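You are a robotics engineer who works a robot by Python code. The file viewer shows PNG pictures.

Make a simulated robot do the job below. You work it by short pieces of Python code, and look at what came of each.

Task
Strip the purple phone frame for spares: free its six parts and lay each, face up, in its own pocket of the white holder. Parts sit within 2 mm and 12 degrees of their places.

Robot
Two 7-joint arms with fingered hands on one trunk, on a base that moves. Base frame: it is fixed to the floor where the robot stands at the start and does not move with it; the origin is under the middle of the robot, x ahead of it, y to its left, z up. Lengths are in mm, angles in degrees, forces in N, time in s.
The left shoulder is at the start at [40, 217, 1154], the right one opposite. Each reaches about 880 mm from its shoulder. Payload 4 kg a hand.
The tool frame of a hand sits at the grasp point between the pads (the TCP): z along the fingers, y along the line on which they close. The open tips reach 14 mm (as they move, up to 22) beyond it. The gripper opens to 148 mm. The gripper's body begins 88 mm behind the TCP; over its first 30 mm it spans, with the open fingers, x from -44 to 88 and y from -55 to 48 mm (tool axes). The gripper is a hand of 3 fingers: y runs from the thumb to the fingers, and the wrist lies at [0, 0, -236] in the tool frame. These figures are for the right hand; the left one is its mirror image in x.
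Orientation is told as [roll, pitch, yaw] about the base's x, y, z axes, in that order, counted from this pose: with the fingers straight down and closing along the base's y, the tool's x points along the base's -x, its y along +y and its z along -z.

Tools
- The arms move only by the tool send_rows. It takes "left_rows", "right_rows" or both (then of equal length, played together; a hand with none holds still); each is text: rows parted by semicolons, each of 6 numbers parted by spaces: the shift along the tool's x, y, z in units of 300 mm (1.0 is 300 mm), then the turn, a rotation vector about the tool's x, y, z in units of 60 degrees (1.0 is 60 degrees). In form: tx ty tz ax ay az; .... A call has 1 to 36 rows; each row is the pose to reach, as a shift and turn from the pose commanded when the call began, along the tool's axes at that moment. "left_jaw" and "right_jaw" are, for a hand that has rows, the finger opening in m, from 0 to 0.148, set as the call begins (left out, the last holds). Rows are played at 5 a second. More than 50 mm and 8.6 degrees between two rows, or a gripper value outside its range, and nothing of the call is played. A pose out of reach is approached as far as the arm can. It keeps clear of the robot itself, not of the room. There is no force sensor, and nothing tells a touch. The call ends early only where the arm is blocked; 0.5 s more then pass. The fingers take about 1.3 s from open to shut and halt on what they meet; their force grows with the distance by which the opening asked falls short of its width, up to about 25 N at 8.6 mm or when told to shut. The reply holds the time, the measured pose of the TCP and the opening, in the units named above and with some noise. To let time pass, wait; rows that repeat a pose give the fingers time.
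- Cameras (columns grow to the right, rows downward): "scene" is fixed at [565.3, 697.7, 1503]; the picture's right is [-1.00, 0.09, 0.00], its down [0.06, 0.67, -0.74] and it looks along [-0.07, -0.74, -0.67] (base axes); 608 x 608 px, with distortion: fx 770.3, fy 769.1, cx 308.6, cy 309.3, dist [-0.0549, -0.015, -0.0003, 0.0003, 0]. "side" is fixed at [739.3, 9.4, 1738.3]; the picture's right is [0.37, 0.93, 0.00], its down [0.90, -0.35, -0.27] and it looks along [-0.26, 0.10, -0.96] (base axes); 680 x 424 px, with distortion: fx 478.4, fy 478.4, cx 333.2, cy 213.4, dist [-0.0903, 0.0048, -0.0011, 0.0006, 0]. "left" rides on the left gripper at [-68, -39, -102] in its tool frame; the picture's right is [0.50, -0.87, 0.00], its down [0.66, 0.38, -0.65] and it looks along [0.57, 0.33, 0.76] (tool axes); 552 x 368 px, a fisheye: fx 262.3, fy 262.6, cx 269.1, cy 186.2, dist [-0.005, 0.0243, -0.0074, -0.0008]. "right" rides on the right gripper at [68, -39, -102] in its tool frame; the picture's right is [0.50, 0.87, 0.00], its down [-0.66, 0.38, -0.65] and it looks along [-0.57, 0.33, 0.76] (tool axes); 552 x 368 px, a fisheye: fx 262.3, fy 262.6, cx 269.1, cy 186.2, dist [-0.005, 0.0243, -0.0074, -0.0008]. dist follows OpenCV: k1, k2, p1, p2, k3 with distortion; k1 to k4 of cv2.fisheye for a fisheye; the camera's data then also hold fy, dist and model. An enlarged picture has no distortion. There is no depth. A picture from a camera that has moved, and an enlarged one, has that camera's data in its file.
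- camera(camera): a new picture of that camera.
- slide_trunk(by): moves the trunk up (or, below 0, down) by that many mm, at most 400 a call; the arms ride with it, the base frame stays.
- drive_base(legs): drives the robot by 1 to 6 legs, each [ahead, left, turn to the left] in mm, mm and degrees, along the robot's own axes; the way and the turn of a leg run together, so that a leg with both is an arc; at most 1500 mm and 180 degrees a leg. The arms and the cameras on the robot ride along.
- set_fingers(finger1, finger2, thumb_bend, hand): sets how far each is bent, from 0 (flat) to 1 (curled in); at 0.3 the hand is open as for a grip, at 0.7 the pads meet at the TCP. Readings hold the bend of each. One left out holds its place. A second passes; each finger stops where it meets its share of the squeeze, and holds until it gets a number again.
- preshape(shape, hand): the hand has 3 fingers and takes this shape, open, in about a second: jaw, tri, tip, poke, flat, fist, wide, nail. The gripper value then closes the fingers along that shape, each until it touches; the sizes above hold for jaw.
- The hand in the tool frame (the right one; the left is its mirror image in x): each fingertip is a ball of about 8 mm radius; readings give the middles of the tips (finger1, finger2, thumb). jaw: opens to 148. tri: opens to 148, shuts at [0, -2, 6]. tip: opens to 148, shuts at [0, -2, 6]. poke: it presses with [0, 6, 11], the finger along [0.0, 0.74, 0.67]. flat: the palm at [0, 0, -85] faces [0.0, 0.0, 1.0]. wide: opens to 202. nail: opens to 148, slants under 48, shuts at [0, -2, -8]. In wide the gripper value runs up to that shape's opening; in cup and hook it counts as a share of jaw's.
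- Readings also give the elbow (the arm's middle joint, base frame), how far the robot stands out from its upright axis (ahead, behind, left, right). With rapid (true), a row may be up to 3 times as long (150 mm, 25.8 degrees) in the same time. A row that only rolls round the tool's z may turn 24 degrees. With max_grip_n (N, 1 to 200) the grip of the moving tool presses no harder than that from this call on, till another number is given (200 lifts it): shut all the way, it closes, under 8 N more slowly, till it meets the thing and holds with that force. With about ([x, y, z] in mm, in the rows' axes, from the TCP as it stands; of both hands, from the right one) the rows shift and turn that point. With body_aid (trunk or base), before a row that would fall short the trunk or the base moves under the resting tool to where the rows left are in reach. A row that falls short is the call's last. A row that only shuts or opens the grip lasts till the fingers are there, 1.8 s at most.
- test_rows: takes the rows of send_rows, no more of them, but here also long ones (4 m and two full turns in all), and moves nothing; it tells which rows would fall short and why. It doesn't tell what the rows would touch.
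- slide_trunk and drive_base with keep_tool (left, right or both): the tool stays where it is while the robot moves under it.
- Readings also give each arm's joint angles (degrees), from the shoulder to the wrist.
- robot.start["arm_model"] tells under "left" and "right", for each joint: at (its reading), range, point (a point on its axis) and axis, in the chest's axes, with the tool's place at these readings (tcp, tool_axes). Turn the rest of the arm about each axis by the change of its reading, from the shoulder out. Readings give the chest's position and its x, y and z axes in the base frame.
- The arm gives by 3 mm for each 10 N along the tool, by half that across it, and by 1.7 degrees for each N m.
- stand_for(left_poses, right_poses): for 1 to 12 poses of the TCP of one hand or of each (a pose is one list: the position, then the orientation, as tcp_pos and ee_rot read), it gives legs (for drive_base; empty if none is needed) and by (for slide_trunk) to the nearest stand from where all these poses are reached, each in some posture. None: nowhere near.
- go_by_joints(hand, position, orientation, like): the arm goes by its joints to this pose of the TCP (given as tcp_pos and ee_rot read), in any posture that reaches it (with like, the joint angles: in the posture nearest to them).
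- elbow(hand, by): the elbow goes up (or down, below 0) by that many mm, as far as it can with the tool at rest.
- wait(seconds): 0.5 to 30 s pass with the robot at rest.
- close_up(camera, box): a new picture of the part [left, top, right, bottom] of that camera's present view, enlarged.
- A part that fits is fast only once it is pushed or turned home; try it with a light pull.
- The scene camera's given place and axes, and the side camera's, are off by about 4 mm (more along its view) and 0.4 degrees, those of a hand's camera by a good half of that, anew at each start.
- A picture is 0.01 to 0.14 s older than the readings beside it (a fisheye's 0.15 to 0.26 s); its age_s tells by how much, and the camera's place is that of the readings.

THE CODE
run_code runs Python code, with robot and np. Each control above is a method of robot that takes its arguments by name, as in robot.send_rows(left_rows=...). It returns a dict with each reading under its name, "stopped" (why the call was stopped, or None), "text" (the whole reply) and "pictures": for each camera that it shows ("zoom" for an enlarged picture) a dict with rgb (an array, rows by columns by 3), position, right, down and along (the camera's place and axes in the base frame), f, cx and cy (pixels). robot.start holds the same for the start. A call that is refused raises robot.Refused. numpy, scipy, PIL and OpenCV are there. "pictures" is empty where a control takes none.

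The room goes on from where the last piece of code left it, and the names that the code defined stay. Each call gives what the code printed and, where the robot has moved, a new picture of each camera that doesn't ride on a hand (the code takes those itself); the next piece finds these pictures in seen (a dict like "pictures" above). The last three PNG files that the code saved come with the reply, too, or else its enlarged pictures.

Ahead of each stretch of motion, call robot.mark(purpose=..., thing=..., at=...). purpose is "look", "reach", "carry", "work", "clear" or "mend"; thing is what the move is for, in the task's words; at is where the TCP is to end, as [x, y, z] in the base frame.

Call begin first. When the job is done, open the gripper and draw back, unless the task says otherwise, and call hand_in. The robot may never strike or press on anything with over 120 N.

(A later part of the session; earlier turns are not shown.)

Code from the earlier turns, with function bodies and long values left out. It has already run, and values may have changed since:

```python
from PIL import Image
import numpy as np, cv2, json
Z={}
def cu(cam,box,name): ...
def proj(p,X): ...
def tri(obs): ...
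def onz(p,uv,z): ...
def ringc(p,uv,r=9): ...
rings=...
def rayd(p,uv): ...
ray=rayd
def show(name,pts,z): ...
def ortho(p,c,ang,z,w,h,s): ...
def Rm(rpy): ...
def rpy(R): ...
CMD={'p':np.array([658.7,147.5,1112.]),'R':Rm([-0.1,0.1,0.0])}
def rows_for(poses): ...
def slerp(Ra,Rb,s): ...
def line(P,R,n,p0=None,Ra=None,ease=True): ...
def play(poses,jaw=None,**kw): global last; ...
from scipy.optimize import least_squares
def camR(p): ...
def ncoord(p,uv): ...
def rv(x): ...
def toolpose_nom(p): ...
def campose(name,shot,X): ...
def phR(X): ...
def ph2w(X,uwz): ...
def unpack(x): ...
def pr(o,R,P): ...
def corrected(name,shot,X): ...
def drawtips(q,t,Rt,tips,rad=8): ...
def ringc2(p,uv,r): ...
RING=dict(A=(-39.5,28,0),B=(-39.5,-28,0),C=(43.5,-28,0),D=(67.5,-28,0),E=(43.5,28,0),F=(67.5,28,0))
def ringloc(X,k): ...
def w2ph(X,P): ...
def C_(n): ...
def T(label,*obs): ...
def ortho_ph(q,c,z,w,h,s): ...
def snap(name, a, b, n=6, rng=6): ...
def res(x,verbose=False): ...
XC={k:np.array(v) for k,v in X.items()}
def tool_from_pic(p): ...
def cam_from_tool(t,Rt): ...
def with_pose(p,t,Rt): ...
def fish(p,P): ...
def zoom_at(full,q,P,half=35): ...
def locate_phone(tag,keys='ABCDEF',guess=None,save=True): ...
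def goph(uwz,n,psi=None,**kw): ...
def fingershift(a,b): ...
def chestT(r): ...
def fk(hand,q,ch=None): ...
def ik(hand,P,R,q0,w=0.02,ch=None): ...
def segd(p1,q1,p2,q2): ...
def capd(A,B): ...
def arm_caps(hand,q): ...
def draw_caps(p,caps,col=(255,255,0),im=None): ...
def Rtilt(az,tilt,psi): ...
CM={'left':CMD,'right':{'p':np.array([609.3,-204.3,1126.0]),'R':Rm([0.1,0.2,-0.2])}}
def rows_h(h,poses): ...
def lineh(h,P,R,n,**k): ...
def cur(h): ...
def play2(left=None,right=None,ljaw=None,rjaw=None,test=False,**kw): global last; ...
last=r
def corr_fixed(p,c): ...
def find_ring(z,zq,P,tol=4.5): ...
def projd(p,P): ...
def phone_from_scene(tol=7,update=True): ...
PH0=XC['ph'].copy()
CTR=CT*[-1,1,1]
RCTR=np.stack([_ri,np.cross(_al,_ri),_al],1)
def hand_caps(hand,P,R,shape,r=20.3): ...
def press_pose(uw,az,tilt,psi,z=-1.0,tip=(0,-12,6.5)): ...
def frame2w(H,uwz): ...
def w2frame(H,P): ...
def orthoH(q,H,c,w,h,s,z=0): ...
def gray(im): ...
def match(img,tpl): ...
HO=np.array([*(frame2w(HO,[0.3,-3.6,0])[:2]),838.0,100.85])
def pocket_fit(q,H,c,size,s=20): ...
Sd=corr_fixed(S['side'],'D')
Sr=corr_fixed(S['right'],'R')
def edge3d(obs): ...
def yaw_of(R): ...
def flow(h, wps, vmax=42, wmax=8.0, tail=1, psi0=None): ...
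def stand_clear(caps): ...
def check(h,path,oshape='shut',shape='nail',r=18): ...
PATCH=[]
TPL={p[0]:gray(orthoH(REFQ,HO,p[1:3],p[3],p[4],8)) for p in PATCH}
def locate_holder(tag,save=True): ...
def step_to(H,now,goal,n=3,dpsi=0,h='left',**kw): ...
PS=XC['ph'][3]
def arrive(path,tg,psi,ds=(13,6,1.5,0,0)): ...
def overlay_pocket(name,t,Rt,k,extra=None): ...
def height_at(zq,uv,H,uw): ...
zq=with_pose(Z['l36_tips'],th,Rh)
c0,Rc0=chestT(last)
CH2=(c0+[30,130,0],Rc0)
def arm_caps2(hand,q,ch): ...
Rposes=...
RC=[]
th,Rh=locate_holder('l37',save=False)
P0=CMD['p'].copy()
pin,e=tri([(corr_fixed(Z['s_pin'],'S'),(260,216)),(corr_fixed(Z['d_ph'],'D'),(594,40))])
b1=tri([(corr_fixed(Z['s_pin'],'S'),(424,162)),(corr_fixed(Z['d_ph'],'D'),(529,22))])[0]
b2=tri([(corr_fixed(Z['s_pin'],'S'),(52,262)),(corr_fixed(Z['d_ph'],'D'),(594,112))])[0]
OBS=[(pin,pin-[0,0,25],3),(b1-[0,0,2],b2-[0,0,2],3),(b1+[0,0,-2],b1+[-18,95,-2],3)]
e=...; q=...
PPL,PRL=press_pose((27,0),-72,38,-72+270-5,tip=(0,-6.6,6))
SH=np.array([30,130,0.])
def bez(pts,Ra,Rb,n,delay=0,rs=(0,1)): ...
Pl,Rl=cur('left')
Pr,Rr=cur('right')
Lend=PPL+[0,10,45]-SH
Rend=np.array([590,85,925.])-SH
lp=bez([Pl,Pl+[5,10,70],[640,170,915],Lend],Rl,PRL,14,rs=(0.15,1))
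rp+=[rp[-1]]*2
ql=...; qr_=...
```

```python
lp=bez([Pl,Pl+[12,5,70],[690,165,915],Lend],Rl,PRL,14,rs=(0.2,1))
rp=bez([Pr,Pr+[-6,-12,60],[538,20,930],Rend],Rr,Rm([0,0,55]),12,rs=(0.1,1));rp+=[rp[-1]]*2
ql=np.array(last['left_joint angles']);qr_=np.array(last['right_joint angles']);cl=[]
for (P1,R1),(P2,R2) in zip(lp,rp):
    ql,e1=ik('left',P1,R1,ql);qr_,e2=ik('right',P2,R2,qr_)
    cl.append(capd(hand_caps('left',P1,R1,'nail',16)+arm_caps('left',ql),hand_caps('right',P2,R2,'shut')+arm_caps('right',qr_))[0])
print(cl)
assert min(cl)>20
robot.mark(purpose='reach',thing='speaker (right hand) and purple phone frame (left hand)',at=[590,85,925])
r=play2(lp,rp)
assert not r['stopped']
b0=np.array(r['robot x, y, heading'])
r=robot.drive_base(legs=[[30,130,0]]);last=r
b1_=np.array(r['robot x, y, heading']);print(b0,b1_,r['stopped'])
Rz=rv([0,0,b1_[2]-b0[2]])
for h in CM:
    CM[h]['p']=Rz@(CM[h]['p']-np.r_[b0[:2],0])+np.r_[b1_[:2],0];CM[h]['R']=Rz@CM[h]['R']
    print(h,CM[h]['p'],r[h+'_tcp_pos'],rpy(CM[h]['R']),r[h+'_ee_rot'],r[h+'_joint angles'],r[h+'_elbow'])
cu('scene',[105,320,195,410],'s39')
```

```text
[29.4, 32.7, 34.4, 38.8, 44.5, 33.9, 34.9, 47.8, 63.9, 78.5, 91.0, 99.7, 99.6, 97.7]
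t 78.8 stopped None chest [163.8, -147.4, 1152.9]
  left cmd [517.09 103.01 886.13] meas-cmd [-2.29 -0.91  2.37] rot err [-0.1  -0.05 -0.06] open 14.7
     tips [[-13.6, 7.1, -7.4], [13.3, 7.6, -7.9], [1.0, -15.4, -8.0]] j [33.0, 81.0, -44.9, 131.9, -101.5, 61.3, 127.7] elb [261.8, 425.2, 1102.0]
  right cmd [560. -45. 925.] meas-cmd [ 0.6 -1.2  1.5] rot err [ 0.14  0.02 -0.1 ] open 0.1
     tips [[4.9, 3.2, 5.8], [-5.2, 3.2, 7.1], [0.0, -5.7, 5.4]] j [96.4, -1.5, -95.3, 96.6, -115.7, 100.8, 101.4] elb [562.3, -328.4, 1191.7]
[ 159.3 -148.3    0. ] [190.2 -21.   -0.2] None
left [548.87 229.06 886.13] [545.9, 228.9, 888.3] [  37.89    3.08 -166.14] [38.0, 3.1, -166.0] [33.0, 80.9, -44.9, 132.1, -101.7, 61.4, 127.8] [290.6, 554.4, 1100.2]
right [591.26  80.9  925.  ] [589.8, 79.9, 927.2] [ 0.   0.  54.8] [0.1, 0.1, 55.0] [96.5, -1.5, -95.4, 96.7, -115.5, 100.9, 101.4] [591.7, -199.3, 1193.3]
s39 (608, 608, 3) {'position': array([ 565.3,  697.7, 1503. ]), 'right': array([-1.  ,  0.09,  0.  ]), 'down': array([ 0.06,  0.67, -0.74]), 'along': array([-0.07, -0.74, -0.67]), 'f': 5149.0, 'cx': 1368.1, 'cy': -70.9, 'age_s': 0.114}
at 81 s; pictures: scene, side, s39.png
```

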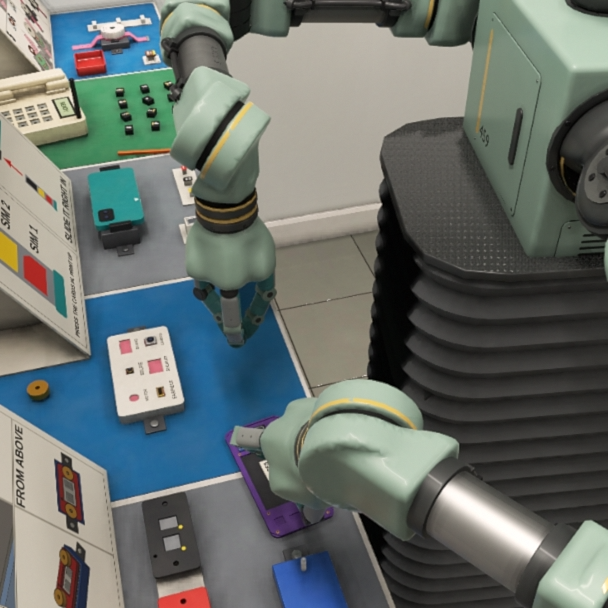

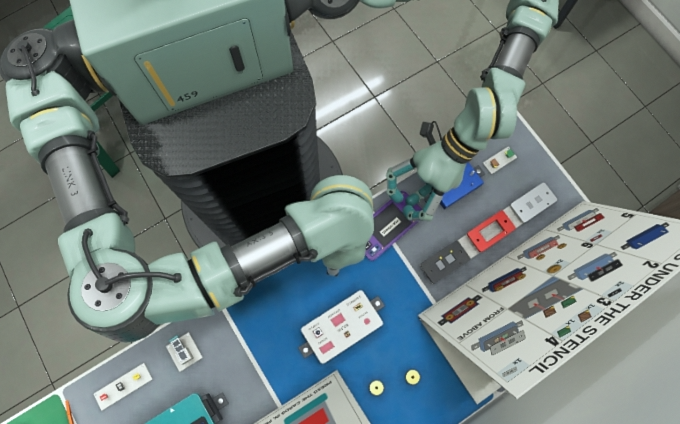

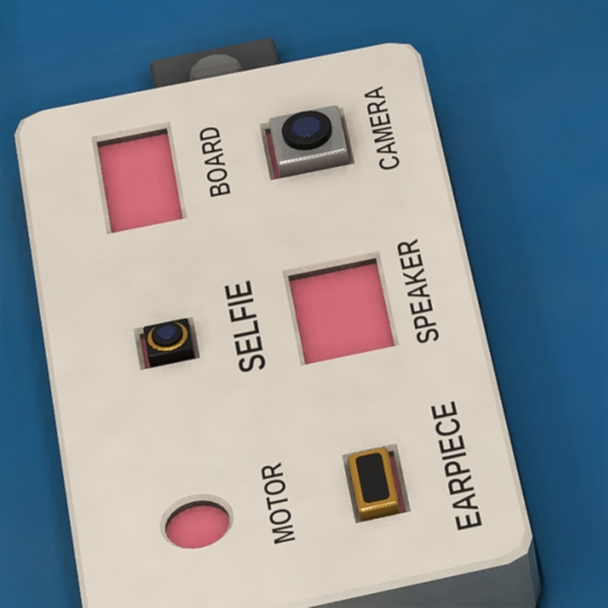

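```python
r=robot.set_fingers(finger1=0.7,finger2=0.7,thumb_bend=0.7,hand='left');last=r
print(r['left_fingertips'],r['left_bend'],r['left_shape'],r['left_opening'],r['left_tcp_pos'])
r=robot.preshape(shape='nail',hand='right');last=r
print(r['right_fingertips'],r['right_bend'],r['right_shape'],r['right_opening'],r['right_tcp_pos'],r['right_ee_rot'],r['left_fingertips'],r['left_tcp_pos'],r['left_ee_rot'])
phone_from_scene()
for c in ('left','right'):
    p=robot.camera(camera=c)['pictures'][c];Z[c[0]+'40']=p
    Image.fromarray(p['rgb']).resize((1104,736),Image.LANCZOS).save(c[0]+'40.png')
```

```text
[[-6.4, 3.9, -6.6], [7.6, 5.5, -6.5], [0.4, -5.7, 0.5]] [0.73, 0.73, 0.69] fingers 0.0 [546.0, 228.8, 888.1]
[[64.6, 38.5, 7.9], [-62.8, 36.5, 9.1], [0.8, -76.8, 7.7]] [0.33, 0.34, 0.33] nail 137.5 [589.6, 80.6, 927.4] [0.1, 0.2, 55.0] [[-7.8, 5.0, -3.0], [7.7, 5.1, -2.9], [0.0, -5.3, 1.6]] [546.0, 228.9, 888.1] [38.0, 3.1, -166.0]
phone [556.02 199.13 825.36 109.18] moved [-0.    0.04  0.    0.06] {'SA': [0.15, -0.05], 'SC': [-5.34, 1.3], 'SD': [0.03, -0.04], 'SE': [0.07, -0.08], 'SF': [0.09, -0.08], 'DA': [-0.01, 0.06], 'DD': [-0.05, 0.0], 'DE': [-0.13, 0.06]}
at 83 s; pictures: scene, side, l40.png, r40.png
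```

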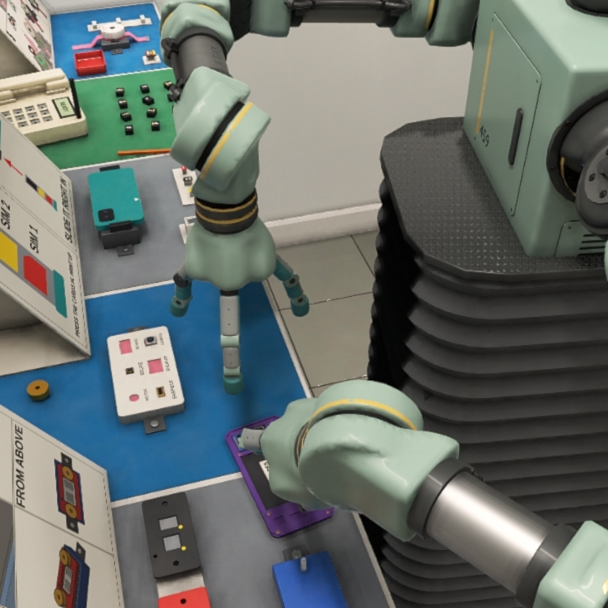

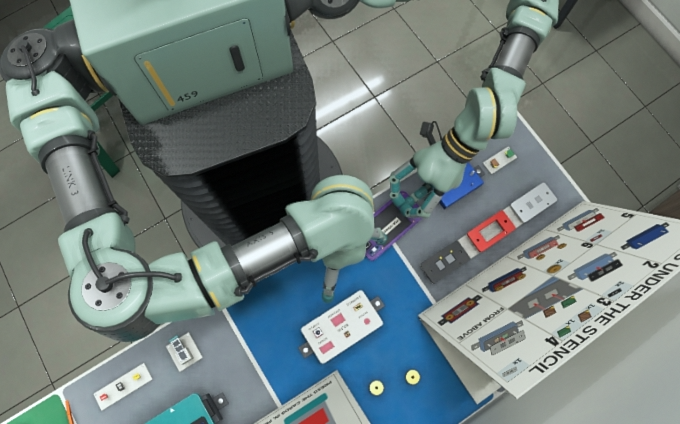

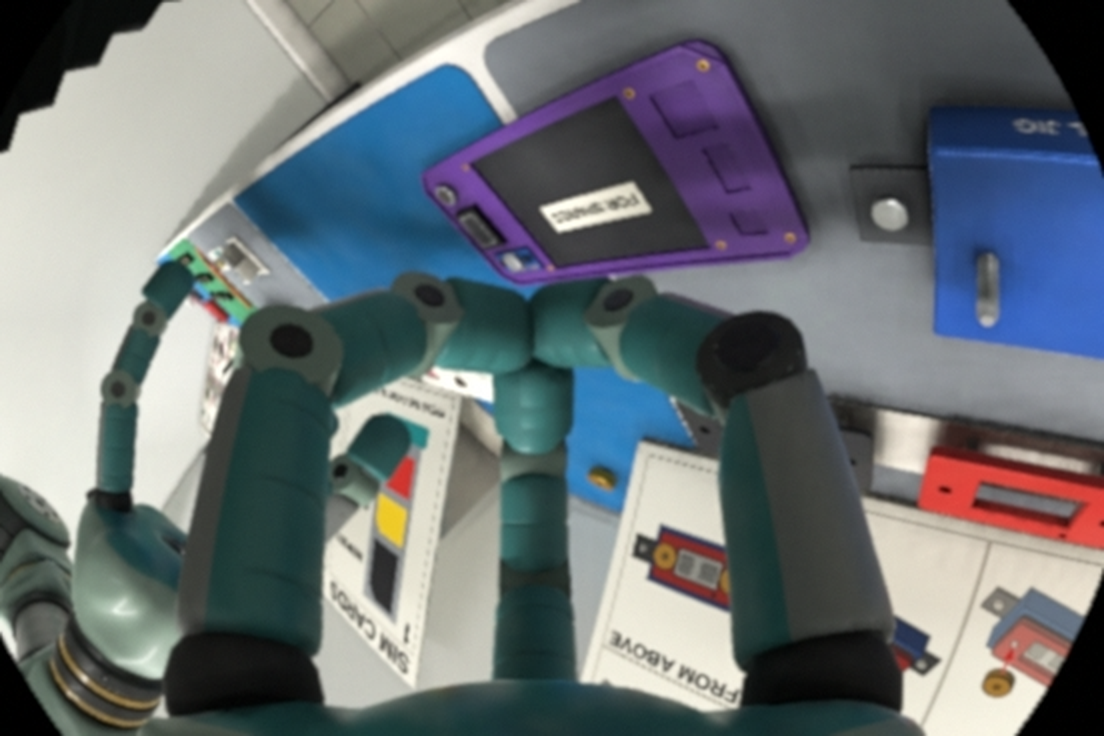

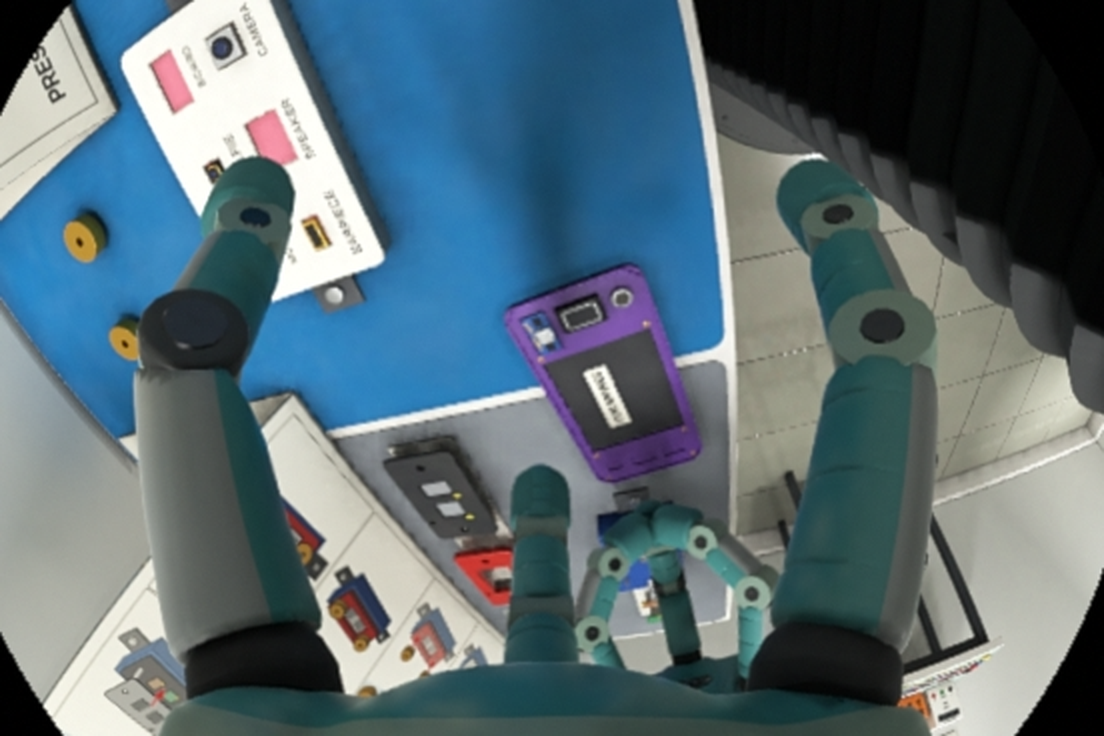

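```python
PS=XC['ph'][3]
PPL,PRL=press_pose((25,0),-72,36,-72+270-5,tip=(0,-5.5,3))
OFFL=np.array([-2.5,-0.5,2.2])
lp=lineh('left',PPL+[0,0,9]-OFFL,PRL,8)
rp=lineh('right',[588,92,885],Rm([0,0,PS-30]),8)
print([capd(hand_caps('left',P1,R1,'shut'),hand_caps('right',P2,R2,'open'))[0] for (P1,R1),(P2,R2) in zip(lp,rp)])
print('low',min(min(a[2],b[2])-r for a,b,r in hand_caps('right',*rp[-1],'open')))
robot.mark(purpose='reach',thing='speaker',at=[float(x) for x in ph2w(XC,[-62,-1,0])])
r=play2(lp,rp,rjaw=23)
print(r['left_bend'],r['right_bend'])
for c in ('left','right'):
    p=robot.camera(camera=c)['pictures'][c];Z[c[0]+'41']=p
    Image.fromarray(p['rgb']).resize((1104,736),Image.LANCZOS).save(c[0]+'41.png')
cu('right',[175,105,365,260],'r41_tips')
```

```text
[49.8, 46.1, 42.1, 38.6, 35.9, 34.4, 33.9, 33.4]
low 869.0
t 85.5 stopped None chest [192.9, -18.7, 1153.3]
  left cmd [550.68 220.56 844.8 ] meas-cmd [-3.18 -1.36  2.3 ] rot err [-0.13  0.11  0.04] open 0.0
     tips [[-7.3, 2.8, 4.9], [6.9, 4.2, 6.3], [-0.3, -9.4, 7.3]] j [30.9, 76.5, -48.0, 130.8, -110.2, 61.4, 130.7] elb [301.5, 542.3, 1075.3]
  right cmd [588.  92. 885.] meas-cmd [-0.9  0.1  2.1] rot err [-0.18  0.14  0.02] open 26.8
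     tips [[18.3, 10.8, -7.6], [-18.2, 10.1, -7.8], [-0.2, -25.6, -8.2]] j [94.2, -3.8, -100.1, 95.0, -115.3, 94.9, 80.3] elb [589.9, -183.7, 1174.1]
[0.7, 0.7, 0.7] [0.69, 0.68, 0.53]
r41_tips (552, 552, 3) {'position': array([612.2,  16.9, 990.4]), 'right': array([-0.94, -0.33,  0.  ]), 'down': array([-0.25,  0.71,  0.65]), 'along': array([-0.22,  0.62, -0.76]), 'f': 703.5, 'cx': 273.1, 'cy': 287.3, 'age_s': 0.203}
at 86 s; pictures: scene, side, l41.png, r41.png, r41_tips.png
```

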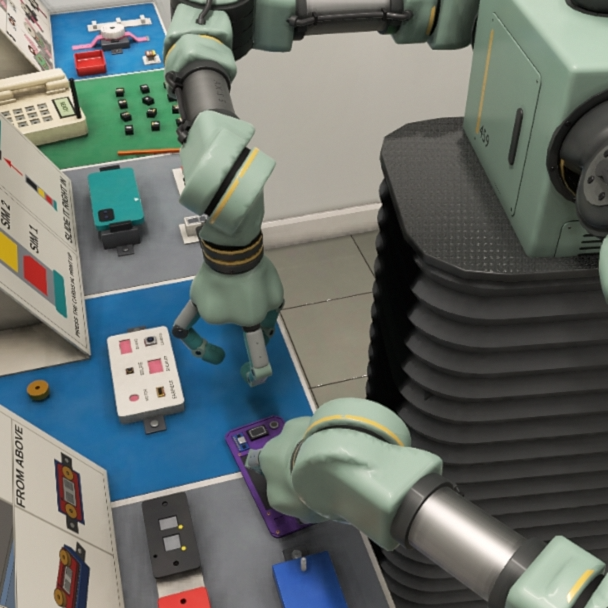

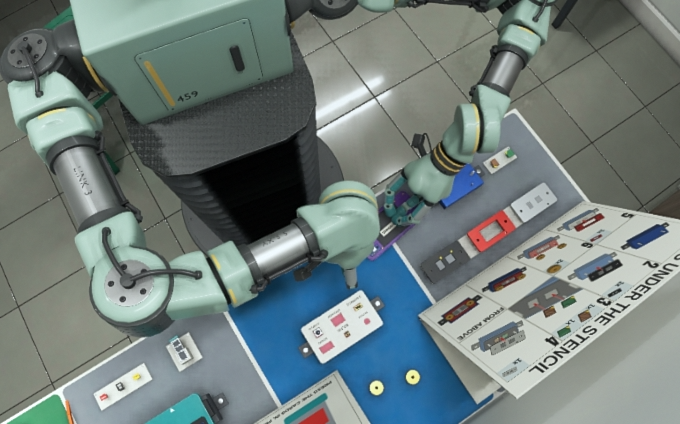

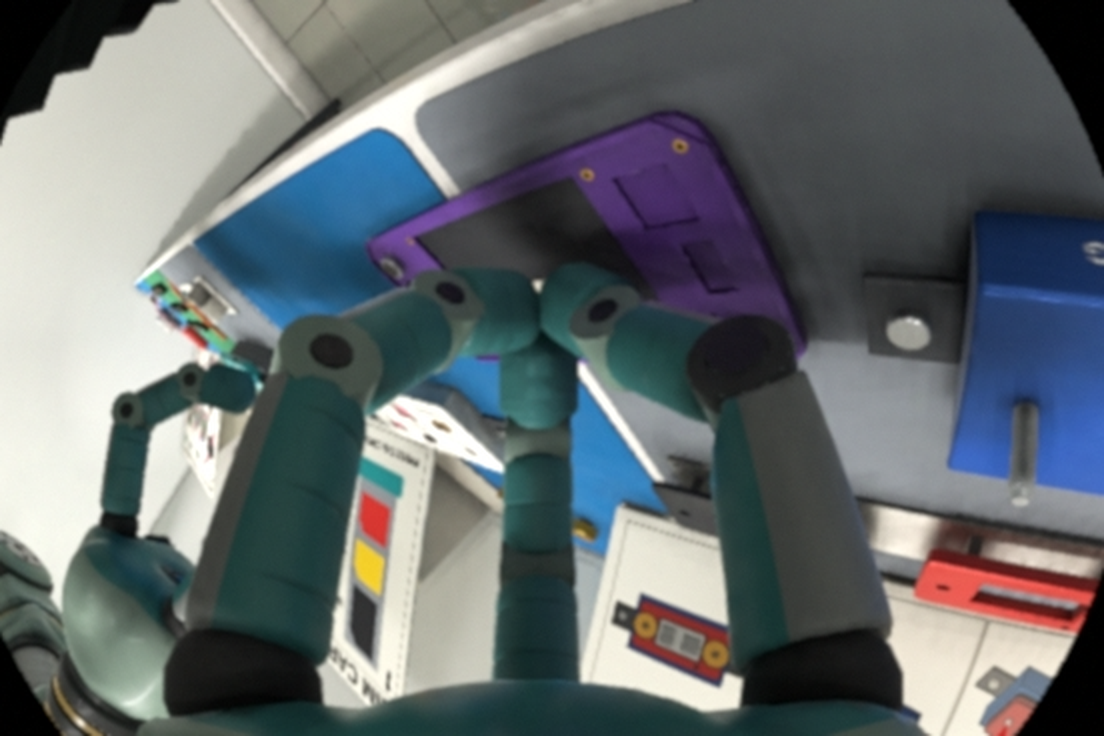

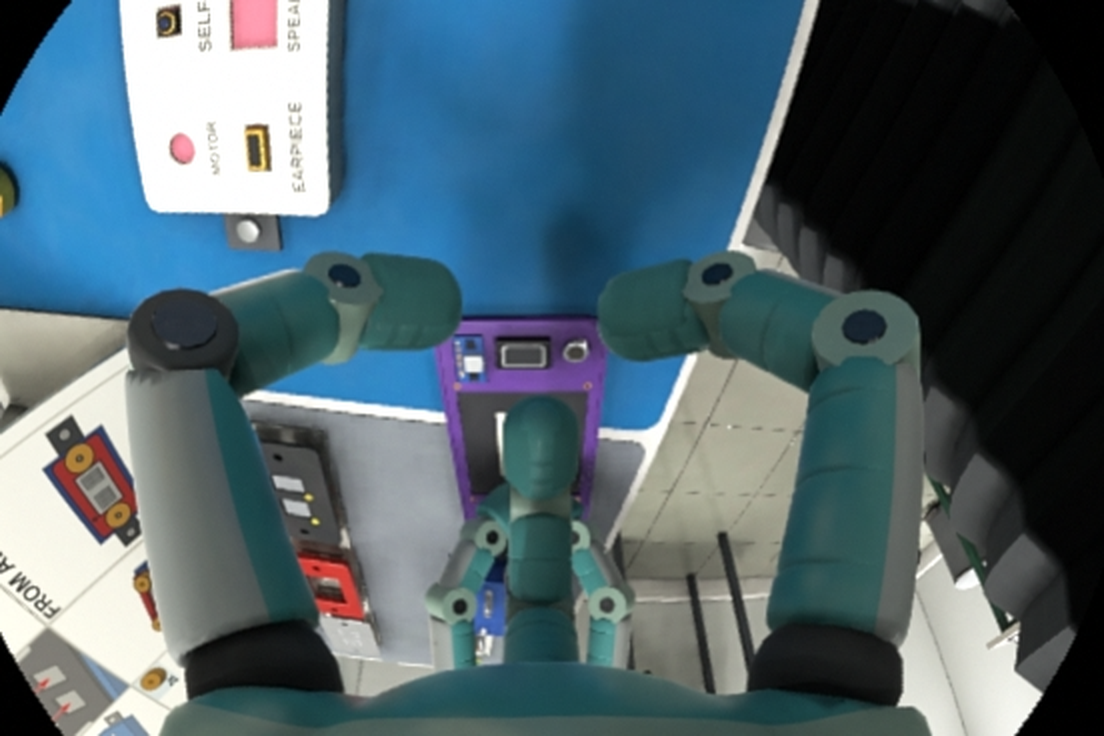

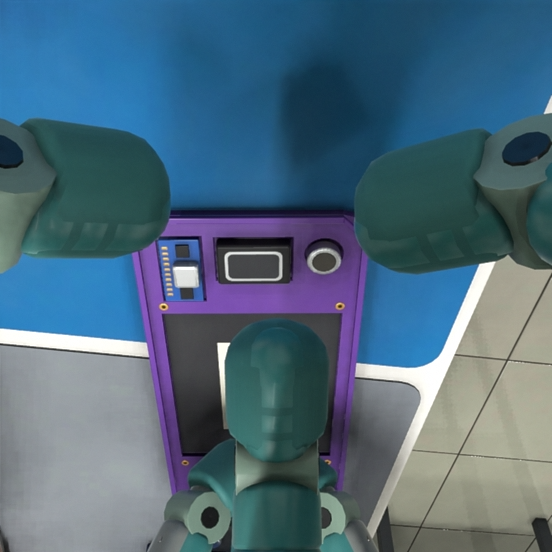

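```python
Pl,Rl=cur('left');Pl2=Pl+[0.5,2,0]
lp=[(np.r_[Pl2[:2],z],Rl) for z in (841,837.5,834.5,832,830,829.6,829.6)]
OFFR=np.array([-0.5,-0.5,2.0])
tg=ph2w(XC,[-62,-1,14])-OFFR
rp=lineh('right',tg+[0,0,8],Rm([0,0,PS-30]),4)+[(tg+[0,0,d],Rm([0,0,PS-30])) for d in (2.5,0,0)]
print([capd(hand_caps('left',P1+[-2.5,-1,2],R1,'shut'),hand_caps('right',P2,R2,'nail',21))[0] for (P1,R1),(P2,R2) in zip(lp,rp)])
robot.mark(purpose='work',thing='purple phone frame (hold it down)',at=[float(x) for x in lp[-1][0]])
r=play2(lp,rp)
for c in ('right',):
    p=robot.camera(camera=c)['pictures'][c];Z[c[0]+'42']=p
    Image.fromarray(p['rgb']).resize((1104,736),Image.LANCZOS).save(c[0]+'42.png')
cu('right',[175,105,365,260],'r42_tips')
cu('side',[330,170,450,270],'d42')
phone_from_scene(update=False)
```

```text
[60.7, 45.0, 29.7, 19.5, 17.9, 17.0, 17.0]
t 87.5 stopped None chest [193.8, -18.5, 1153.2]
  left cmd [551.18 222.56 829.6 ] meas-cmd [-3.58  0.24  6.9 ] rot err [-0.18 -0.11 -0.06] open 0.0
     tips [[-8.4, 6.0, 6.2], [7.5, 4.7, 7.2], [0.8, -6.1, 4.1]] j [29.4, 76.1, -48.5, 129.5, -110.5, 59.8, 129.6] elb [301.9, 539.8, 1067.5]
  right cmd [575.95 140.75 837.36] meas-cmd [-3.35 -0.25  3.64] rot err [-0.06  0.22  0.02] open 22.8
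     tips [[17.2, 10.3, -7.8], [-17.4, 10.0, -8.9], [0.0, -20.1, -7.7]] j [88.7, -11.8, -102.9, 86.5, -118.0, 92.1, 81.9] elb [582.1, -130.3, 1137.8]
r42_tips (552, 552, 3) {'position': array([599.6,  65.5, 941.9]), 'right': array([-0.94, -0.33,  0.  ]), 'down': array([-0.25,  0.71,  0.66]), 'along': array([-0.22,  0.62, -0.76]), 'f': 703.5, 'cx': 273.1, 'cy': 287.3, 'age_s': 0.206}
d42 (423, 680, 3) {'position': array([ 739.3,    9.4, 1738.3]), 'right': array([0.37, 0.93, 0.  ]), 'down': array([ 0.9 , -0.35, -0.27]), 'along': array([-0.26,  0.1 , -0.96]), 'f': 2011.6, 'cx': 99.5, 'cy': 183.5, 'age_s': 0.117}
phone [555.98 199.19 825.36 109.16] moved [-0.04  0.06  0.   -0.02] {'SA': [0.1, -0.02], 'SE': [-0.09, -0.06], 'SF': [0.07, 0.01], 'DD': [-0.08, 0.08]}
at 88 s; pictures: scene, side, r42.png, r42_tips.png, d42.png
```

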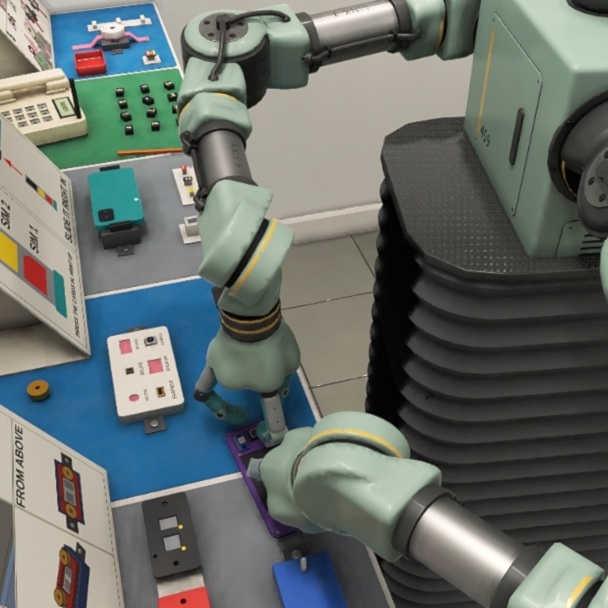

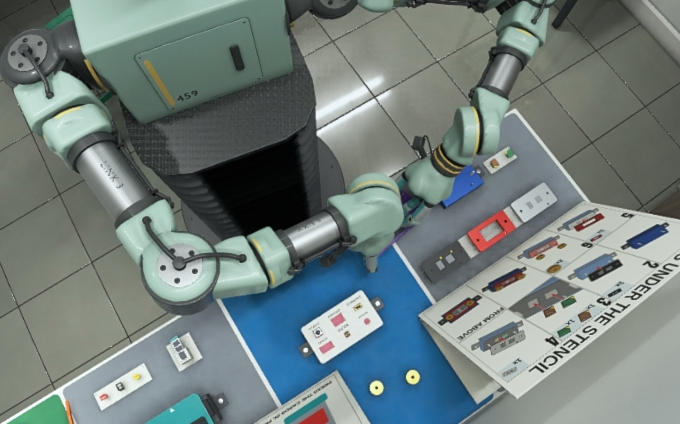

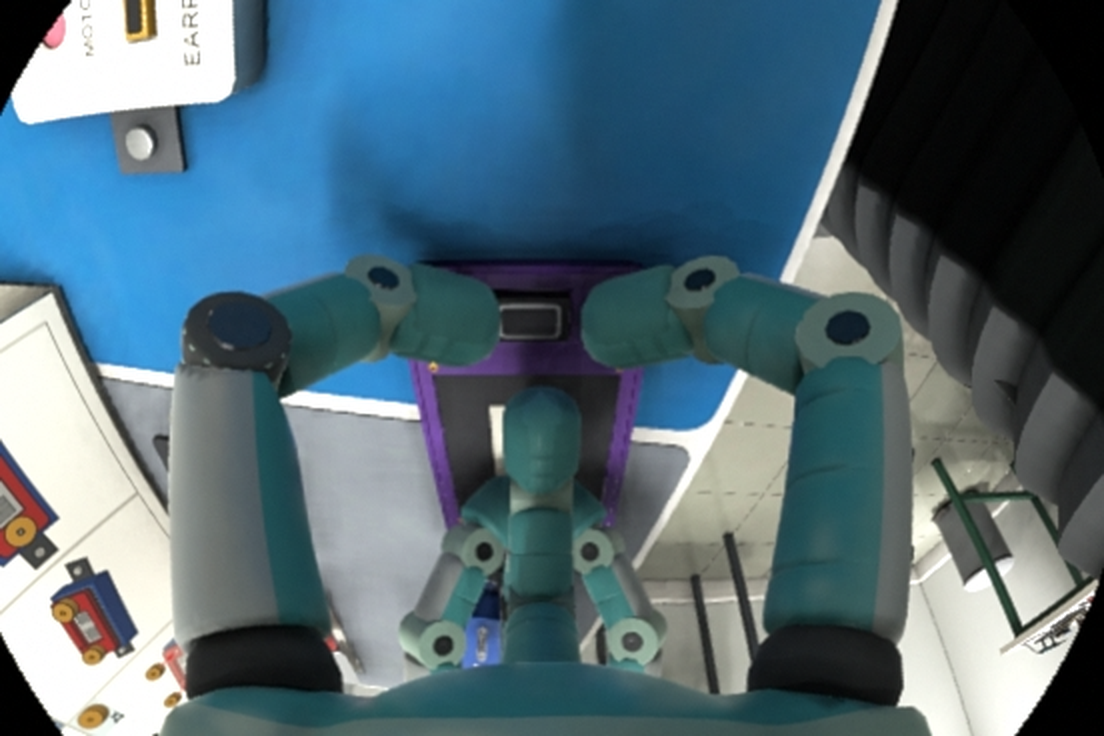

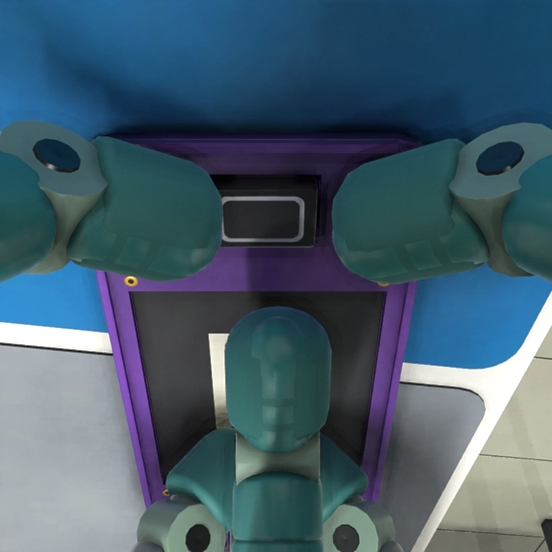

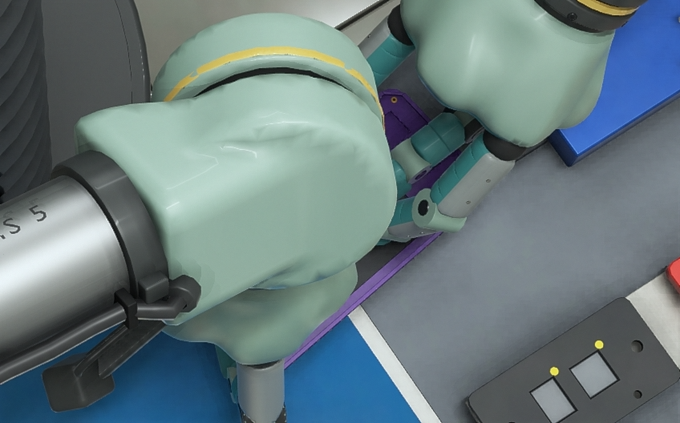

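```python
cu('right',[80,115,210,200],'r42_th');cu('right',[325,115,460,200],'r42_f1')
def darkdisc(name,uv,r):
    im=Z[name]['rgb'].astype(np.float32);u,v=map(int,uv);w=im[max(0,v-r):v+r,max(0,u-r):u+r];g=w[...,1]
    thr=(g[g.shape[0]//2-3:g.shape[0]//2+3,g.shape[1]//2-3:g.shape[1]//2+3].mean()+np.percentile(g,70))/2
    n,lab,st,ce=cv2.connectedComponentsWithStats((g<thr).astype(np.uint8));k=lab[v-max(0,v-r),u-max(0,u-r)]
    M=cv2.moments(cv2.convexHull(np.argwhere(lab==k)[:,::-1].astype(np.float32)));return np.array([max(0,u-r)+M['m10']/M['m00'],max(0,v-r)+M['m01']/M['m00']])
print('L',darkdisc('l2_tips',(42,156),34),darkdisc('l2_tips',(495,151),34),'R',darkdisc('r42_tips',(56,154),34),darkdisc('r42_tips',(499,157),34))
def extreme(name,a,b):  # edge along a->b
    im=cv2.GaussianBlur(Z[name]['rgb'].astype(np.float32),(0,0),0.8);P=np.linspace(a,b,121)
    v=cv2.remap(im,P[None,:,0].astype(np.float32),P[None,:,1].astype(np.float32),cv2.INTER_CUBIC)[0];g=np.linalg.norm(v[8:]-v[:-8],axis=1);return P[4+np.argmax(g)]
for n,xs in (('l2_tips',(213,326,270)),('r42_tips',(222,333,277))):
    print(n,extreme(n,(xs[0]-5,212),(xs[0]+5,212)),extreme(n,(xs[1]-5,212),(xs[1]+5,212)),extreme(n,(xs[2],300),(xs[2],314)),extreme(n,(xs[2]-60,375),(xs[2]-46,375)),extreme(n,(xs[2]+46,375),(xs[2]+60,375)))
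```

```text
r42_th (552, 552, 3) {'position': array([599.6,  65.5, 941.9]), 'right': array([-0.94, -0.33,  0.  ]), 'down': array([-0.25,  0.71,  0.66]), 'along': array([-0.22,  0.62, -0.76]), 'f': 820.1, 'cx': 740.1, 'cy': 388.9, 'age_s': 0.206}
r42_f1 (552, 552, 3) {'position': array([599.6,  65.5, 941.9]), 'right': array([-0.94, -0.33,  0.  ]), 'down': array([-0.25,  0.71,  0.66]), 'along': array([-0.22,  0.62, -0.76]), 'f': 790.4, 'cx': -171.6, 'cy': 385.2, 'age_s': 0.206}
L [ 41.67 155.92] [494.15 150.65] R [ 56.57 155.38] [499.23 158.05]
l2_tips [214. 212.] [325. 212.] [270.   306.07] [215.95 375.  ] [322.65 375.  ]
r42_tips [223. 212.] [331. 212.] [277.   305.72] [224.82 375.  ] [330.47 375.  ]
at 88 s; pictures: r42_th.png, r42_f1.png
```

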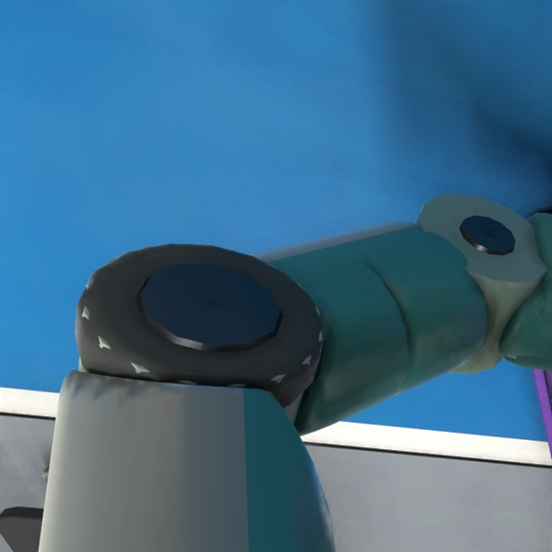

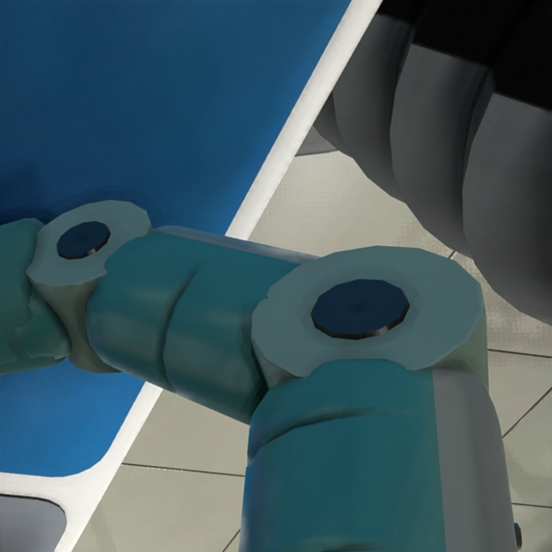

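```python
oL,RL=cam_from_tool(np.zeros(3),np.eye(3))
def ptL(name,uv,near):
    d=RL@np.r_[ncoord(Z[name],uv),1];d/=np.linalg.norm(d);return oL+d*((np.array(near,float)-oL)@d)
def fpt(a,r,h,z):
    a=np.radians(a);return [r*np.cos(a)-h*np.sin(a),r*np.sin(a)+h*np.cos(a),z]
FE=[(('l2_tips',(41.67,155.92)),('r42_tips',(499.23,158.05)),fpt(150,40.3,8,-15.7)),(('l2_tips',(494.15,150.65)),('r42_tips',(56.57,155.38)),fpt(270,40.3,-8,-15.7)),
    (('l2_f1',(171,308)),('r42_f1',(360,309)),fpt(150,58.7,9,-46)),(('l2_th',(355,303)),('r42_th',(212,304)),fpt(270,58.7,-11,-46)),
    (('l2_tips',(214,212)),('r42_tips',(331,212)),fpt(150,13,0,-6)),(('l2_tips',(325,212)),('r42_tips',(223,212)),fpt(270,13,0,-6)),
    (('l2_tips',(269.3,306.07)),('r42_tips',(277.6,305.72)),fpt(30,14,0,-3))]
FP=[(ptL(*l,n)*[-1,1,1],ncoord(Z[r_[0]],r_[1])) for l,r_,n in FE]
# ring views of the right camera, for its turn in the mount
def toolpose_R(p):
    Rt=camR(p)@RCTR.T;return p['position']-Rt@CTR,Rt
RV=[('r_ph',{'ph':PH0},rings['r_ph'])]
z=Z['r41_tips'];RV.append(('r41_tips',XC,{k:ringc2(z,uv,7) for k,uv in dict(A=(163,306),B=(340,306),E=(185,462)).items()}))
def f(x):
    c=x[:6];r=list(c[:3]/2.3)+list(c[3:]/0.23)
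    for P,nc in FP:
        a,d=pr(CTR+c[:3],rv(c[3:])@RCTR,P);r+=list((a-nc)*d/0.35)
    for i,(nm,X_,ob) in enumerate(RV):
        n=x[6+6*i:12+6*i];r+=list(n[:3]/(1.2 if i==0 else 2.5))+list(n[3:]/(0.12 if i==0 else 0.25));t,Rt=toolpose_R(Z[nm]);t=t+n[:3];Rt=rv(n[3:])@Rt
        for k,uv in ob.items():
            a,d=pr(t+Rt@(CTR+c[:3]),Rt@rv(c[3:])@RCTR,ph2w(X_,RING[k]));r+=list((a-ncoord(Z[nm],uv))*d/0.06)
    return np.array(r)
s=least_squares(f,np.zeros(18));print(s.x[:6],s.x[6:12],s.x[12:],(s.fun[6:20]*0.35).round(2),np.sqrt(np.diag(np.linalg.inv(s.jac.T@s.jac)))[:6])
XC['cRt']=s.x[:6]
def camR_from_tool(t,Rt):
    c=XC['cRt'];return t+Rt@(CTR+c[:3]),Rt@rv(c[3:])@RCTR
def with_poseR(p,t,Rt):
    o,R=camR_from_tool(t,Rt);q=dict(p);q['position']=o;q['right'],q['down'],q['along']=R.T;return q
t41,R41=toolpose_R(Z['r41_tips']);n=s.x[12:];t41=t41+n[:3];R41=rv(n[3:])@R41
q41=with_poseR(Z['r41_tips'],t41,R41)
X0={k:v.copy() for k,v in XC.items()};X0['ph']=PH0
q_s=corr_fixed(Z['s_ph_a'],'S');q_d=corr_fixed(Z['d_ph2'],'D')
# heights and centres at the start: scene against side
for nm,c,sz,zs in (('spk',(-58.5,-1),(13,19),np.arange(2,4.6,.1)),('mot',(-60.5,-22),(9,9),np.arange(1.5,3.6,.1)),('pads',(-54.5,25),(21,3.5),np.arange(0,2.1,.1)),('label',(0,10),(48,15),np.arange(-2,0.6,.1))):
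    best=[]
    for z_ in zs:
        d,m=match(gray(orthoH(q_s,PH0,c,sz[0]+3,sz[1]+3,10,z_) if nm!='label' else orthoH(corr_fixed(Z['s_ph'],'S'),PH0,c,sz[0]+3,sz[1]+3,10,z_)),gray(orthoH(q_d,PH0,c,*sz,10,z_)));best.append((np.linalg.norm(d)/10,z_,d/10,m))
    print(nm,min(best,key=lambda b:b[0]))
Image.fromarray(np.hstack([orthoH(q_s,PH0,(-57,0),36,70,12,3.0),orthoH(q41,XC['ph'],(-57,0),36,70,12,3.0)])).save('a.png')
```

```text
[-0.98 -0.51 -1.05 -0.1   0.   -0.01] [-0.92 -0.67  0.48  0.07 -0.02 -0.01] [-0.09 -0.25 -0.75 -0.25 -0.07 -0.1 ] [-0.03 -0.1   0.09 -0.16 -0.1  -0.3  -0.01  0.22  0.07  0.17 -0.07  0.25  0.04  0.01] [0.26 0.25 0.3  0.1  0.1  0.1 ]
spk (np.float32(0.060571335), np.float64(3.300000000000001), array([ 0.01, -0.06], dtype=float32), 0.9561642408370972)
mot (np.float32(0.04107325), np.float64(2.1000000000000005), array([ 0.03, -0.03], dtype=float32), 0.878327488899231)
pads (np.float32(0.043747447), np.float64(0.7000000000000001), array([ 0.03, -0.03], dtype=float32), 0.8787339329719543)
label (np.float32(0.014130255), np.float64(-1.6999999999999997), array([-0.  , -0.01], dtype=float32), 0.995858907699585)
at 88 s; pictures: a.png
```

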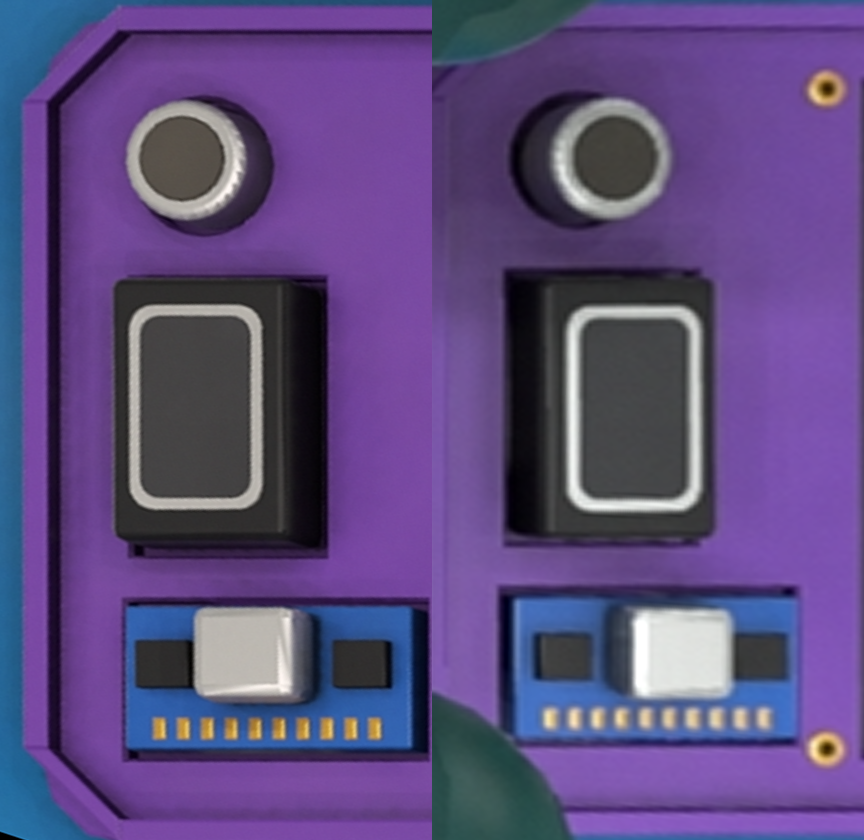

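```python
q_s2=corr_fixed(Z['s_ph'],'S')
PP_=[('spkA',-58.5,-6,3.3,13,9,q_s),('spkB',-58.5,4,3.3,13,9,q_s),('spkN',-63,-1,3.3,4.5,19,q_s),('mot',-60.5,-22,2.1,8,8,q_s),('pads',-54.5,25,0.7,22,3.2,q_s),
     ('lab1',-14,10,-1.7,16,15,q_s2),('lab2',2,10,-1.7,16,15,q_s2),('lab3',17,10,-1.7,16,15,q_s2)]
PT={p[0]:gray(orthoH(p[6],PH0,p[1:3],p[4],p[5],8,p[3])) for p in PP_}
def zoom_atR(q,P,half=35):
    u,v=fish(q,P)[0]
    if not(4<u<548 and 4<v<364): return None
    u=min(max(u,half),552-half);v=min(max(v,half),368-half)
    return robot.close_up(camera='right',box=[int(u-half),int(v-half),int(u+half),int(v+half)])['pictures']['zoom']
def ring_ok(z,zq,uv,H):
    # whole ring in view? compare the gold share round the ring in a flat view
    c=w2frame(H,onz(zq,uv,H[2]));im=orthoH(zq,H,c[:2],4,4,20).astype(float);a=np.linspace(0,2*np.pi,24,endpoint=False)
    v=im[(40+22*np.sin(a)).astype(int),(40+22*np.cos(a)).astype(int)];return np.mean((v[:,0]>v[:,1]*0.98)&((v[:,0]+v[:,1])/2-v[:,2]>15))>0.95
NR=np.zeros(3)
def locR(tag,what,skip=(),save=False):
    full=robot.camera(camera='right')['pictures']['right'];Z[tag]=full
    t0,R0_=toolpose_R(full);n=np.r_[NR,0,0,0];zs={};H=XC['ph'] if what=='phone' else HO
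    pats=[p[:6]+(PT[p[0]],) for p in PP_] if what=='phone' else [(p[0],p[1],p[2],0,p[3],p[4],TPL[p[0]]) for p in PATCH]
    for it in range(2):
        t=t0+n[:3];Rt=rv(n[3:])@R0_;q=with_poseR(full,t,Rt);obs=[]
        for name,u,w,h,a,b,tpl in pats:
            if any(name.startswith(s) for s in skip): continue
            P=frame2w(H,[u,w,h])
            if name not in zs: zs[name]=zoom_atR(q,P,42)
            z=zs[name]
            if z is None: continue
            zq=with_poseR(z,t,Rt);m=(8 if it==0 else 3)
            d,sc=match(cv2.GaussianBlur(gray(orthoH(zq,H,(u,w),a+m,b+m,8,h)),(0,0),1.0),tpl)
            if sc>0.87: obs.append((name,P,ncoord(z,proj(zq,frame2w(H,[u+d[0]/8,w+d[1]/8,h]))),0.05 if what!='phone' else 0.1))
        if what=='phone':
            for k in RING:
                P=frame2w(H,RING[k])
                if k not in zs: zs[k]=zoom_atR(q,P,35)
                z=zs[k]
                if z is None or k in skip: continue
                zq=with_poseR(z,t,Rt);uv=find_ring(z,zq,P,4.5 if it==0 else 1.5)
                if uv is not None and ring_ok(z,zq,uv,H): obs.append((k,P,ncoord(z,uv),0.05))
        def f(n):
            o,R=camR_from_tool(t0+n[:3],rv(n[3:])@R0_);r=list((n[:3]-NR)/1.2)+list(n[3:]/0.12)
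            for k,P,nc,sg in obs:
                a,d=pr(o,R,P);r+=list((a-nc)*d/sg)
            return np.array(r)
        s=least_squares(f,n);n=s.x
    t=t0+n[:3];Rt=rv(n[3:])@R0_;sd=np.sqrt(np.diag(np.linalg.inv(s.jac.T@s.jac)));loc=w2frame(H,t)
    print(tag,[o[0] for o in obs],'res',np.round(s.fun[6:],1),'noise',n,'sd',sd[:3],'\n tool',t,rpy(Rt),'in',what,loc,'dpsi',round(rpy(Rt)[2]-H[3],2),'true-cmd',t-CM['right']['p'])
    if save: Image.fromarray(cv2.resize(full['rgb'],(1104,736),interpolation=cv2.INTER_LANCZOS4)).save(tag+'.png')
    return t,Rt,loc
t5,R5,loc=locR('r43','phone')
```

```text
r43 ['spkA', 'spkN', 'A'] res [-0.3 -0.8  0.3 -0.2  0.   0.5] noise [-0.92 -0.85  0.79  0.05 -0.03  0.07] sd [0.08 0.25 0.32] 
 tool [572.65 138.79 840.83] [ 0.15 -0.07 79.39] in phone [-62.46  -4.12  15.47] dpsi -29.79 true-cmd [-3.3  -1.96  3.47]
at 88 s; pictures: 578_zoom.png, 579_zoom.png, 580_zoom.png
```

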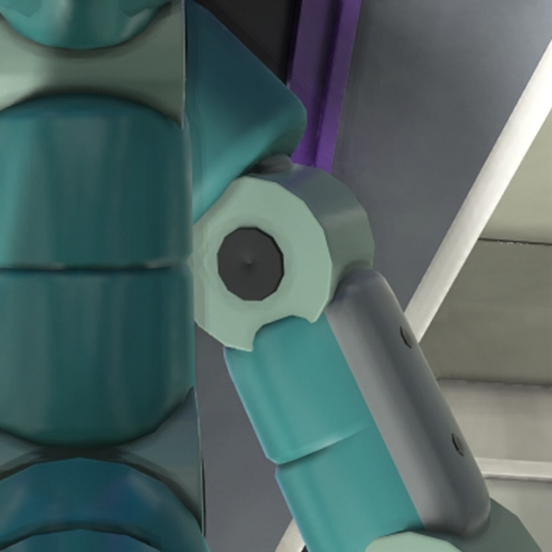

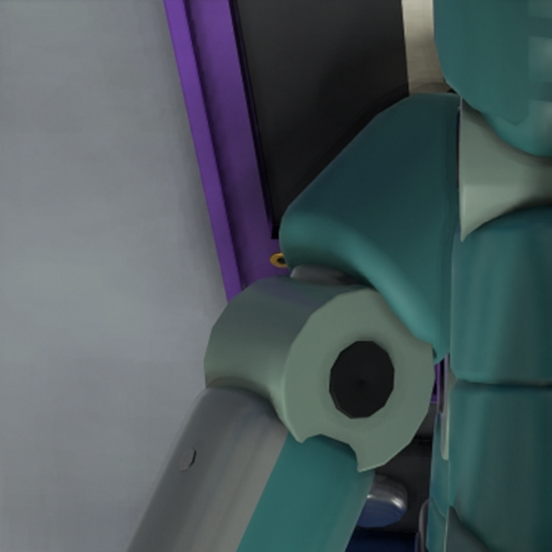

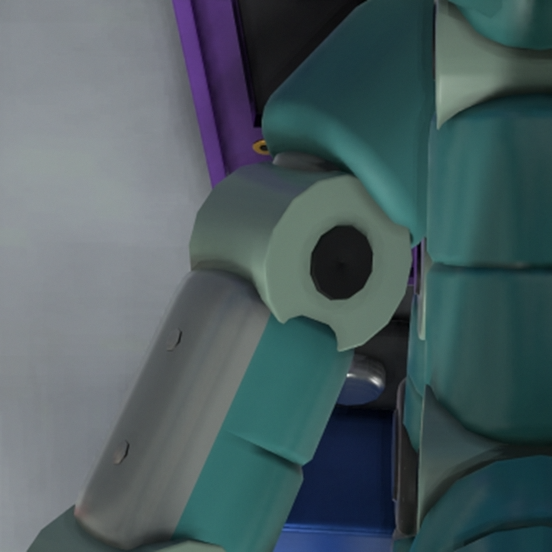

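```python
NR=np.array([-0.5,-0.5,0.5])
robot.mark(purpose='reach',thing='speaker',at=[float(x) for x in ph2w(XC,[-62,-1,0])])
r=step_to(XC['ph'],[-62.46,-4.12,15.2],[-62.0,-1,5],4,h='right',dpsi=-0.2)
t5,R5,loc=locR('r44','phone')
cu('right',[175,105,365,260],'r44_tips')
```

```text
t 88.7 stopped None chest [193.7, -18.6, 1153.2]
  left cmd [551.18 222.56 829.6 ] meas-cmd [-3.48  0.14  7.2 ] rot err [-0.04 -0.28 -0.16] open 0.0
  right cmd [578.74 142.21 827.16] meas-cmd [-2.84 -0.11  1.94] rot err [-0.06  0.22  0.22] open 22.8
     tips [[17.2, 10.3, -7.8], [-17.4, 10.0, -8.9], [0.0, -20.1, -7.7]] j [87.5, -12.2, -103.7, 84.9, -118.4, 91.2, 81.3] elb [580.8, -133.6, 1129.8]
r44 ['spkA', 'spkB', 'spkN', 'A', 'B'] res [-0.1 -0.5  0.2 -0.3  0.4 -0.2 -0.1  0.3 -0.2  0.2] noise [-0.13 -0.65  1.08  0.04 -0.   -0.03] sd [0.06 0.11 0.14] 
 tool [576.12 140.3  829.71] [ 0.12 -0.09 79.33] in phone [-62.17  -0.35   4.35] dpsi -29.85 true-cmd [-2.62 -1.91  2.55]
r44_tips (552, 552, 3) {'position': array([602.2,  66.8, 930.5]), 'right': array([-0.94, -0.33,  0.  ]), 'down': array([-0.25,  0.71,  0.65]), 'along': array([-0.22,  0.62, -0.76]), 'f': 703.5, 'cx': 273.1, 'cy': 287.3, 'age_s': 0.208}
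at 89 s; pictures: scene, side, r44_tips.png
```

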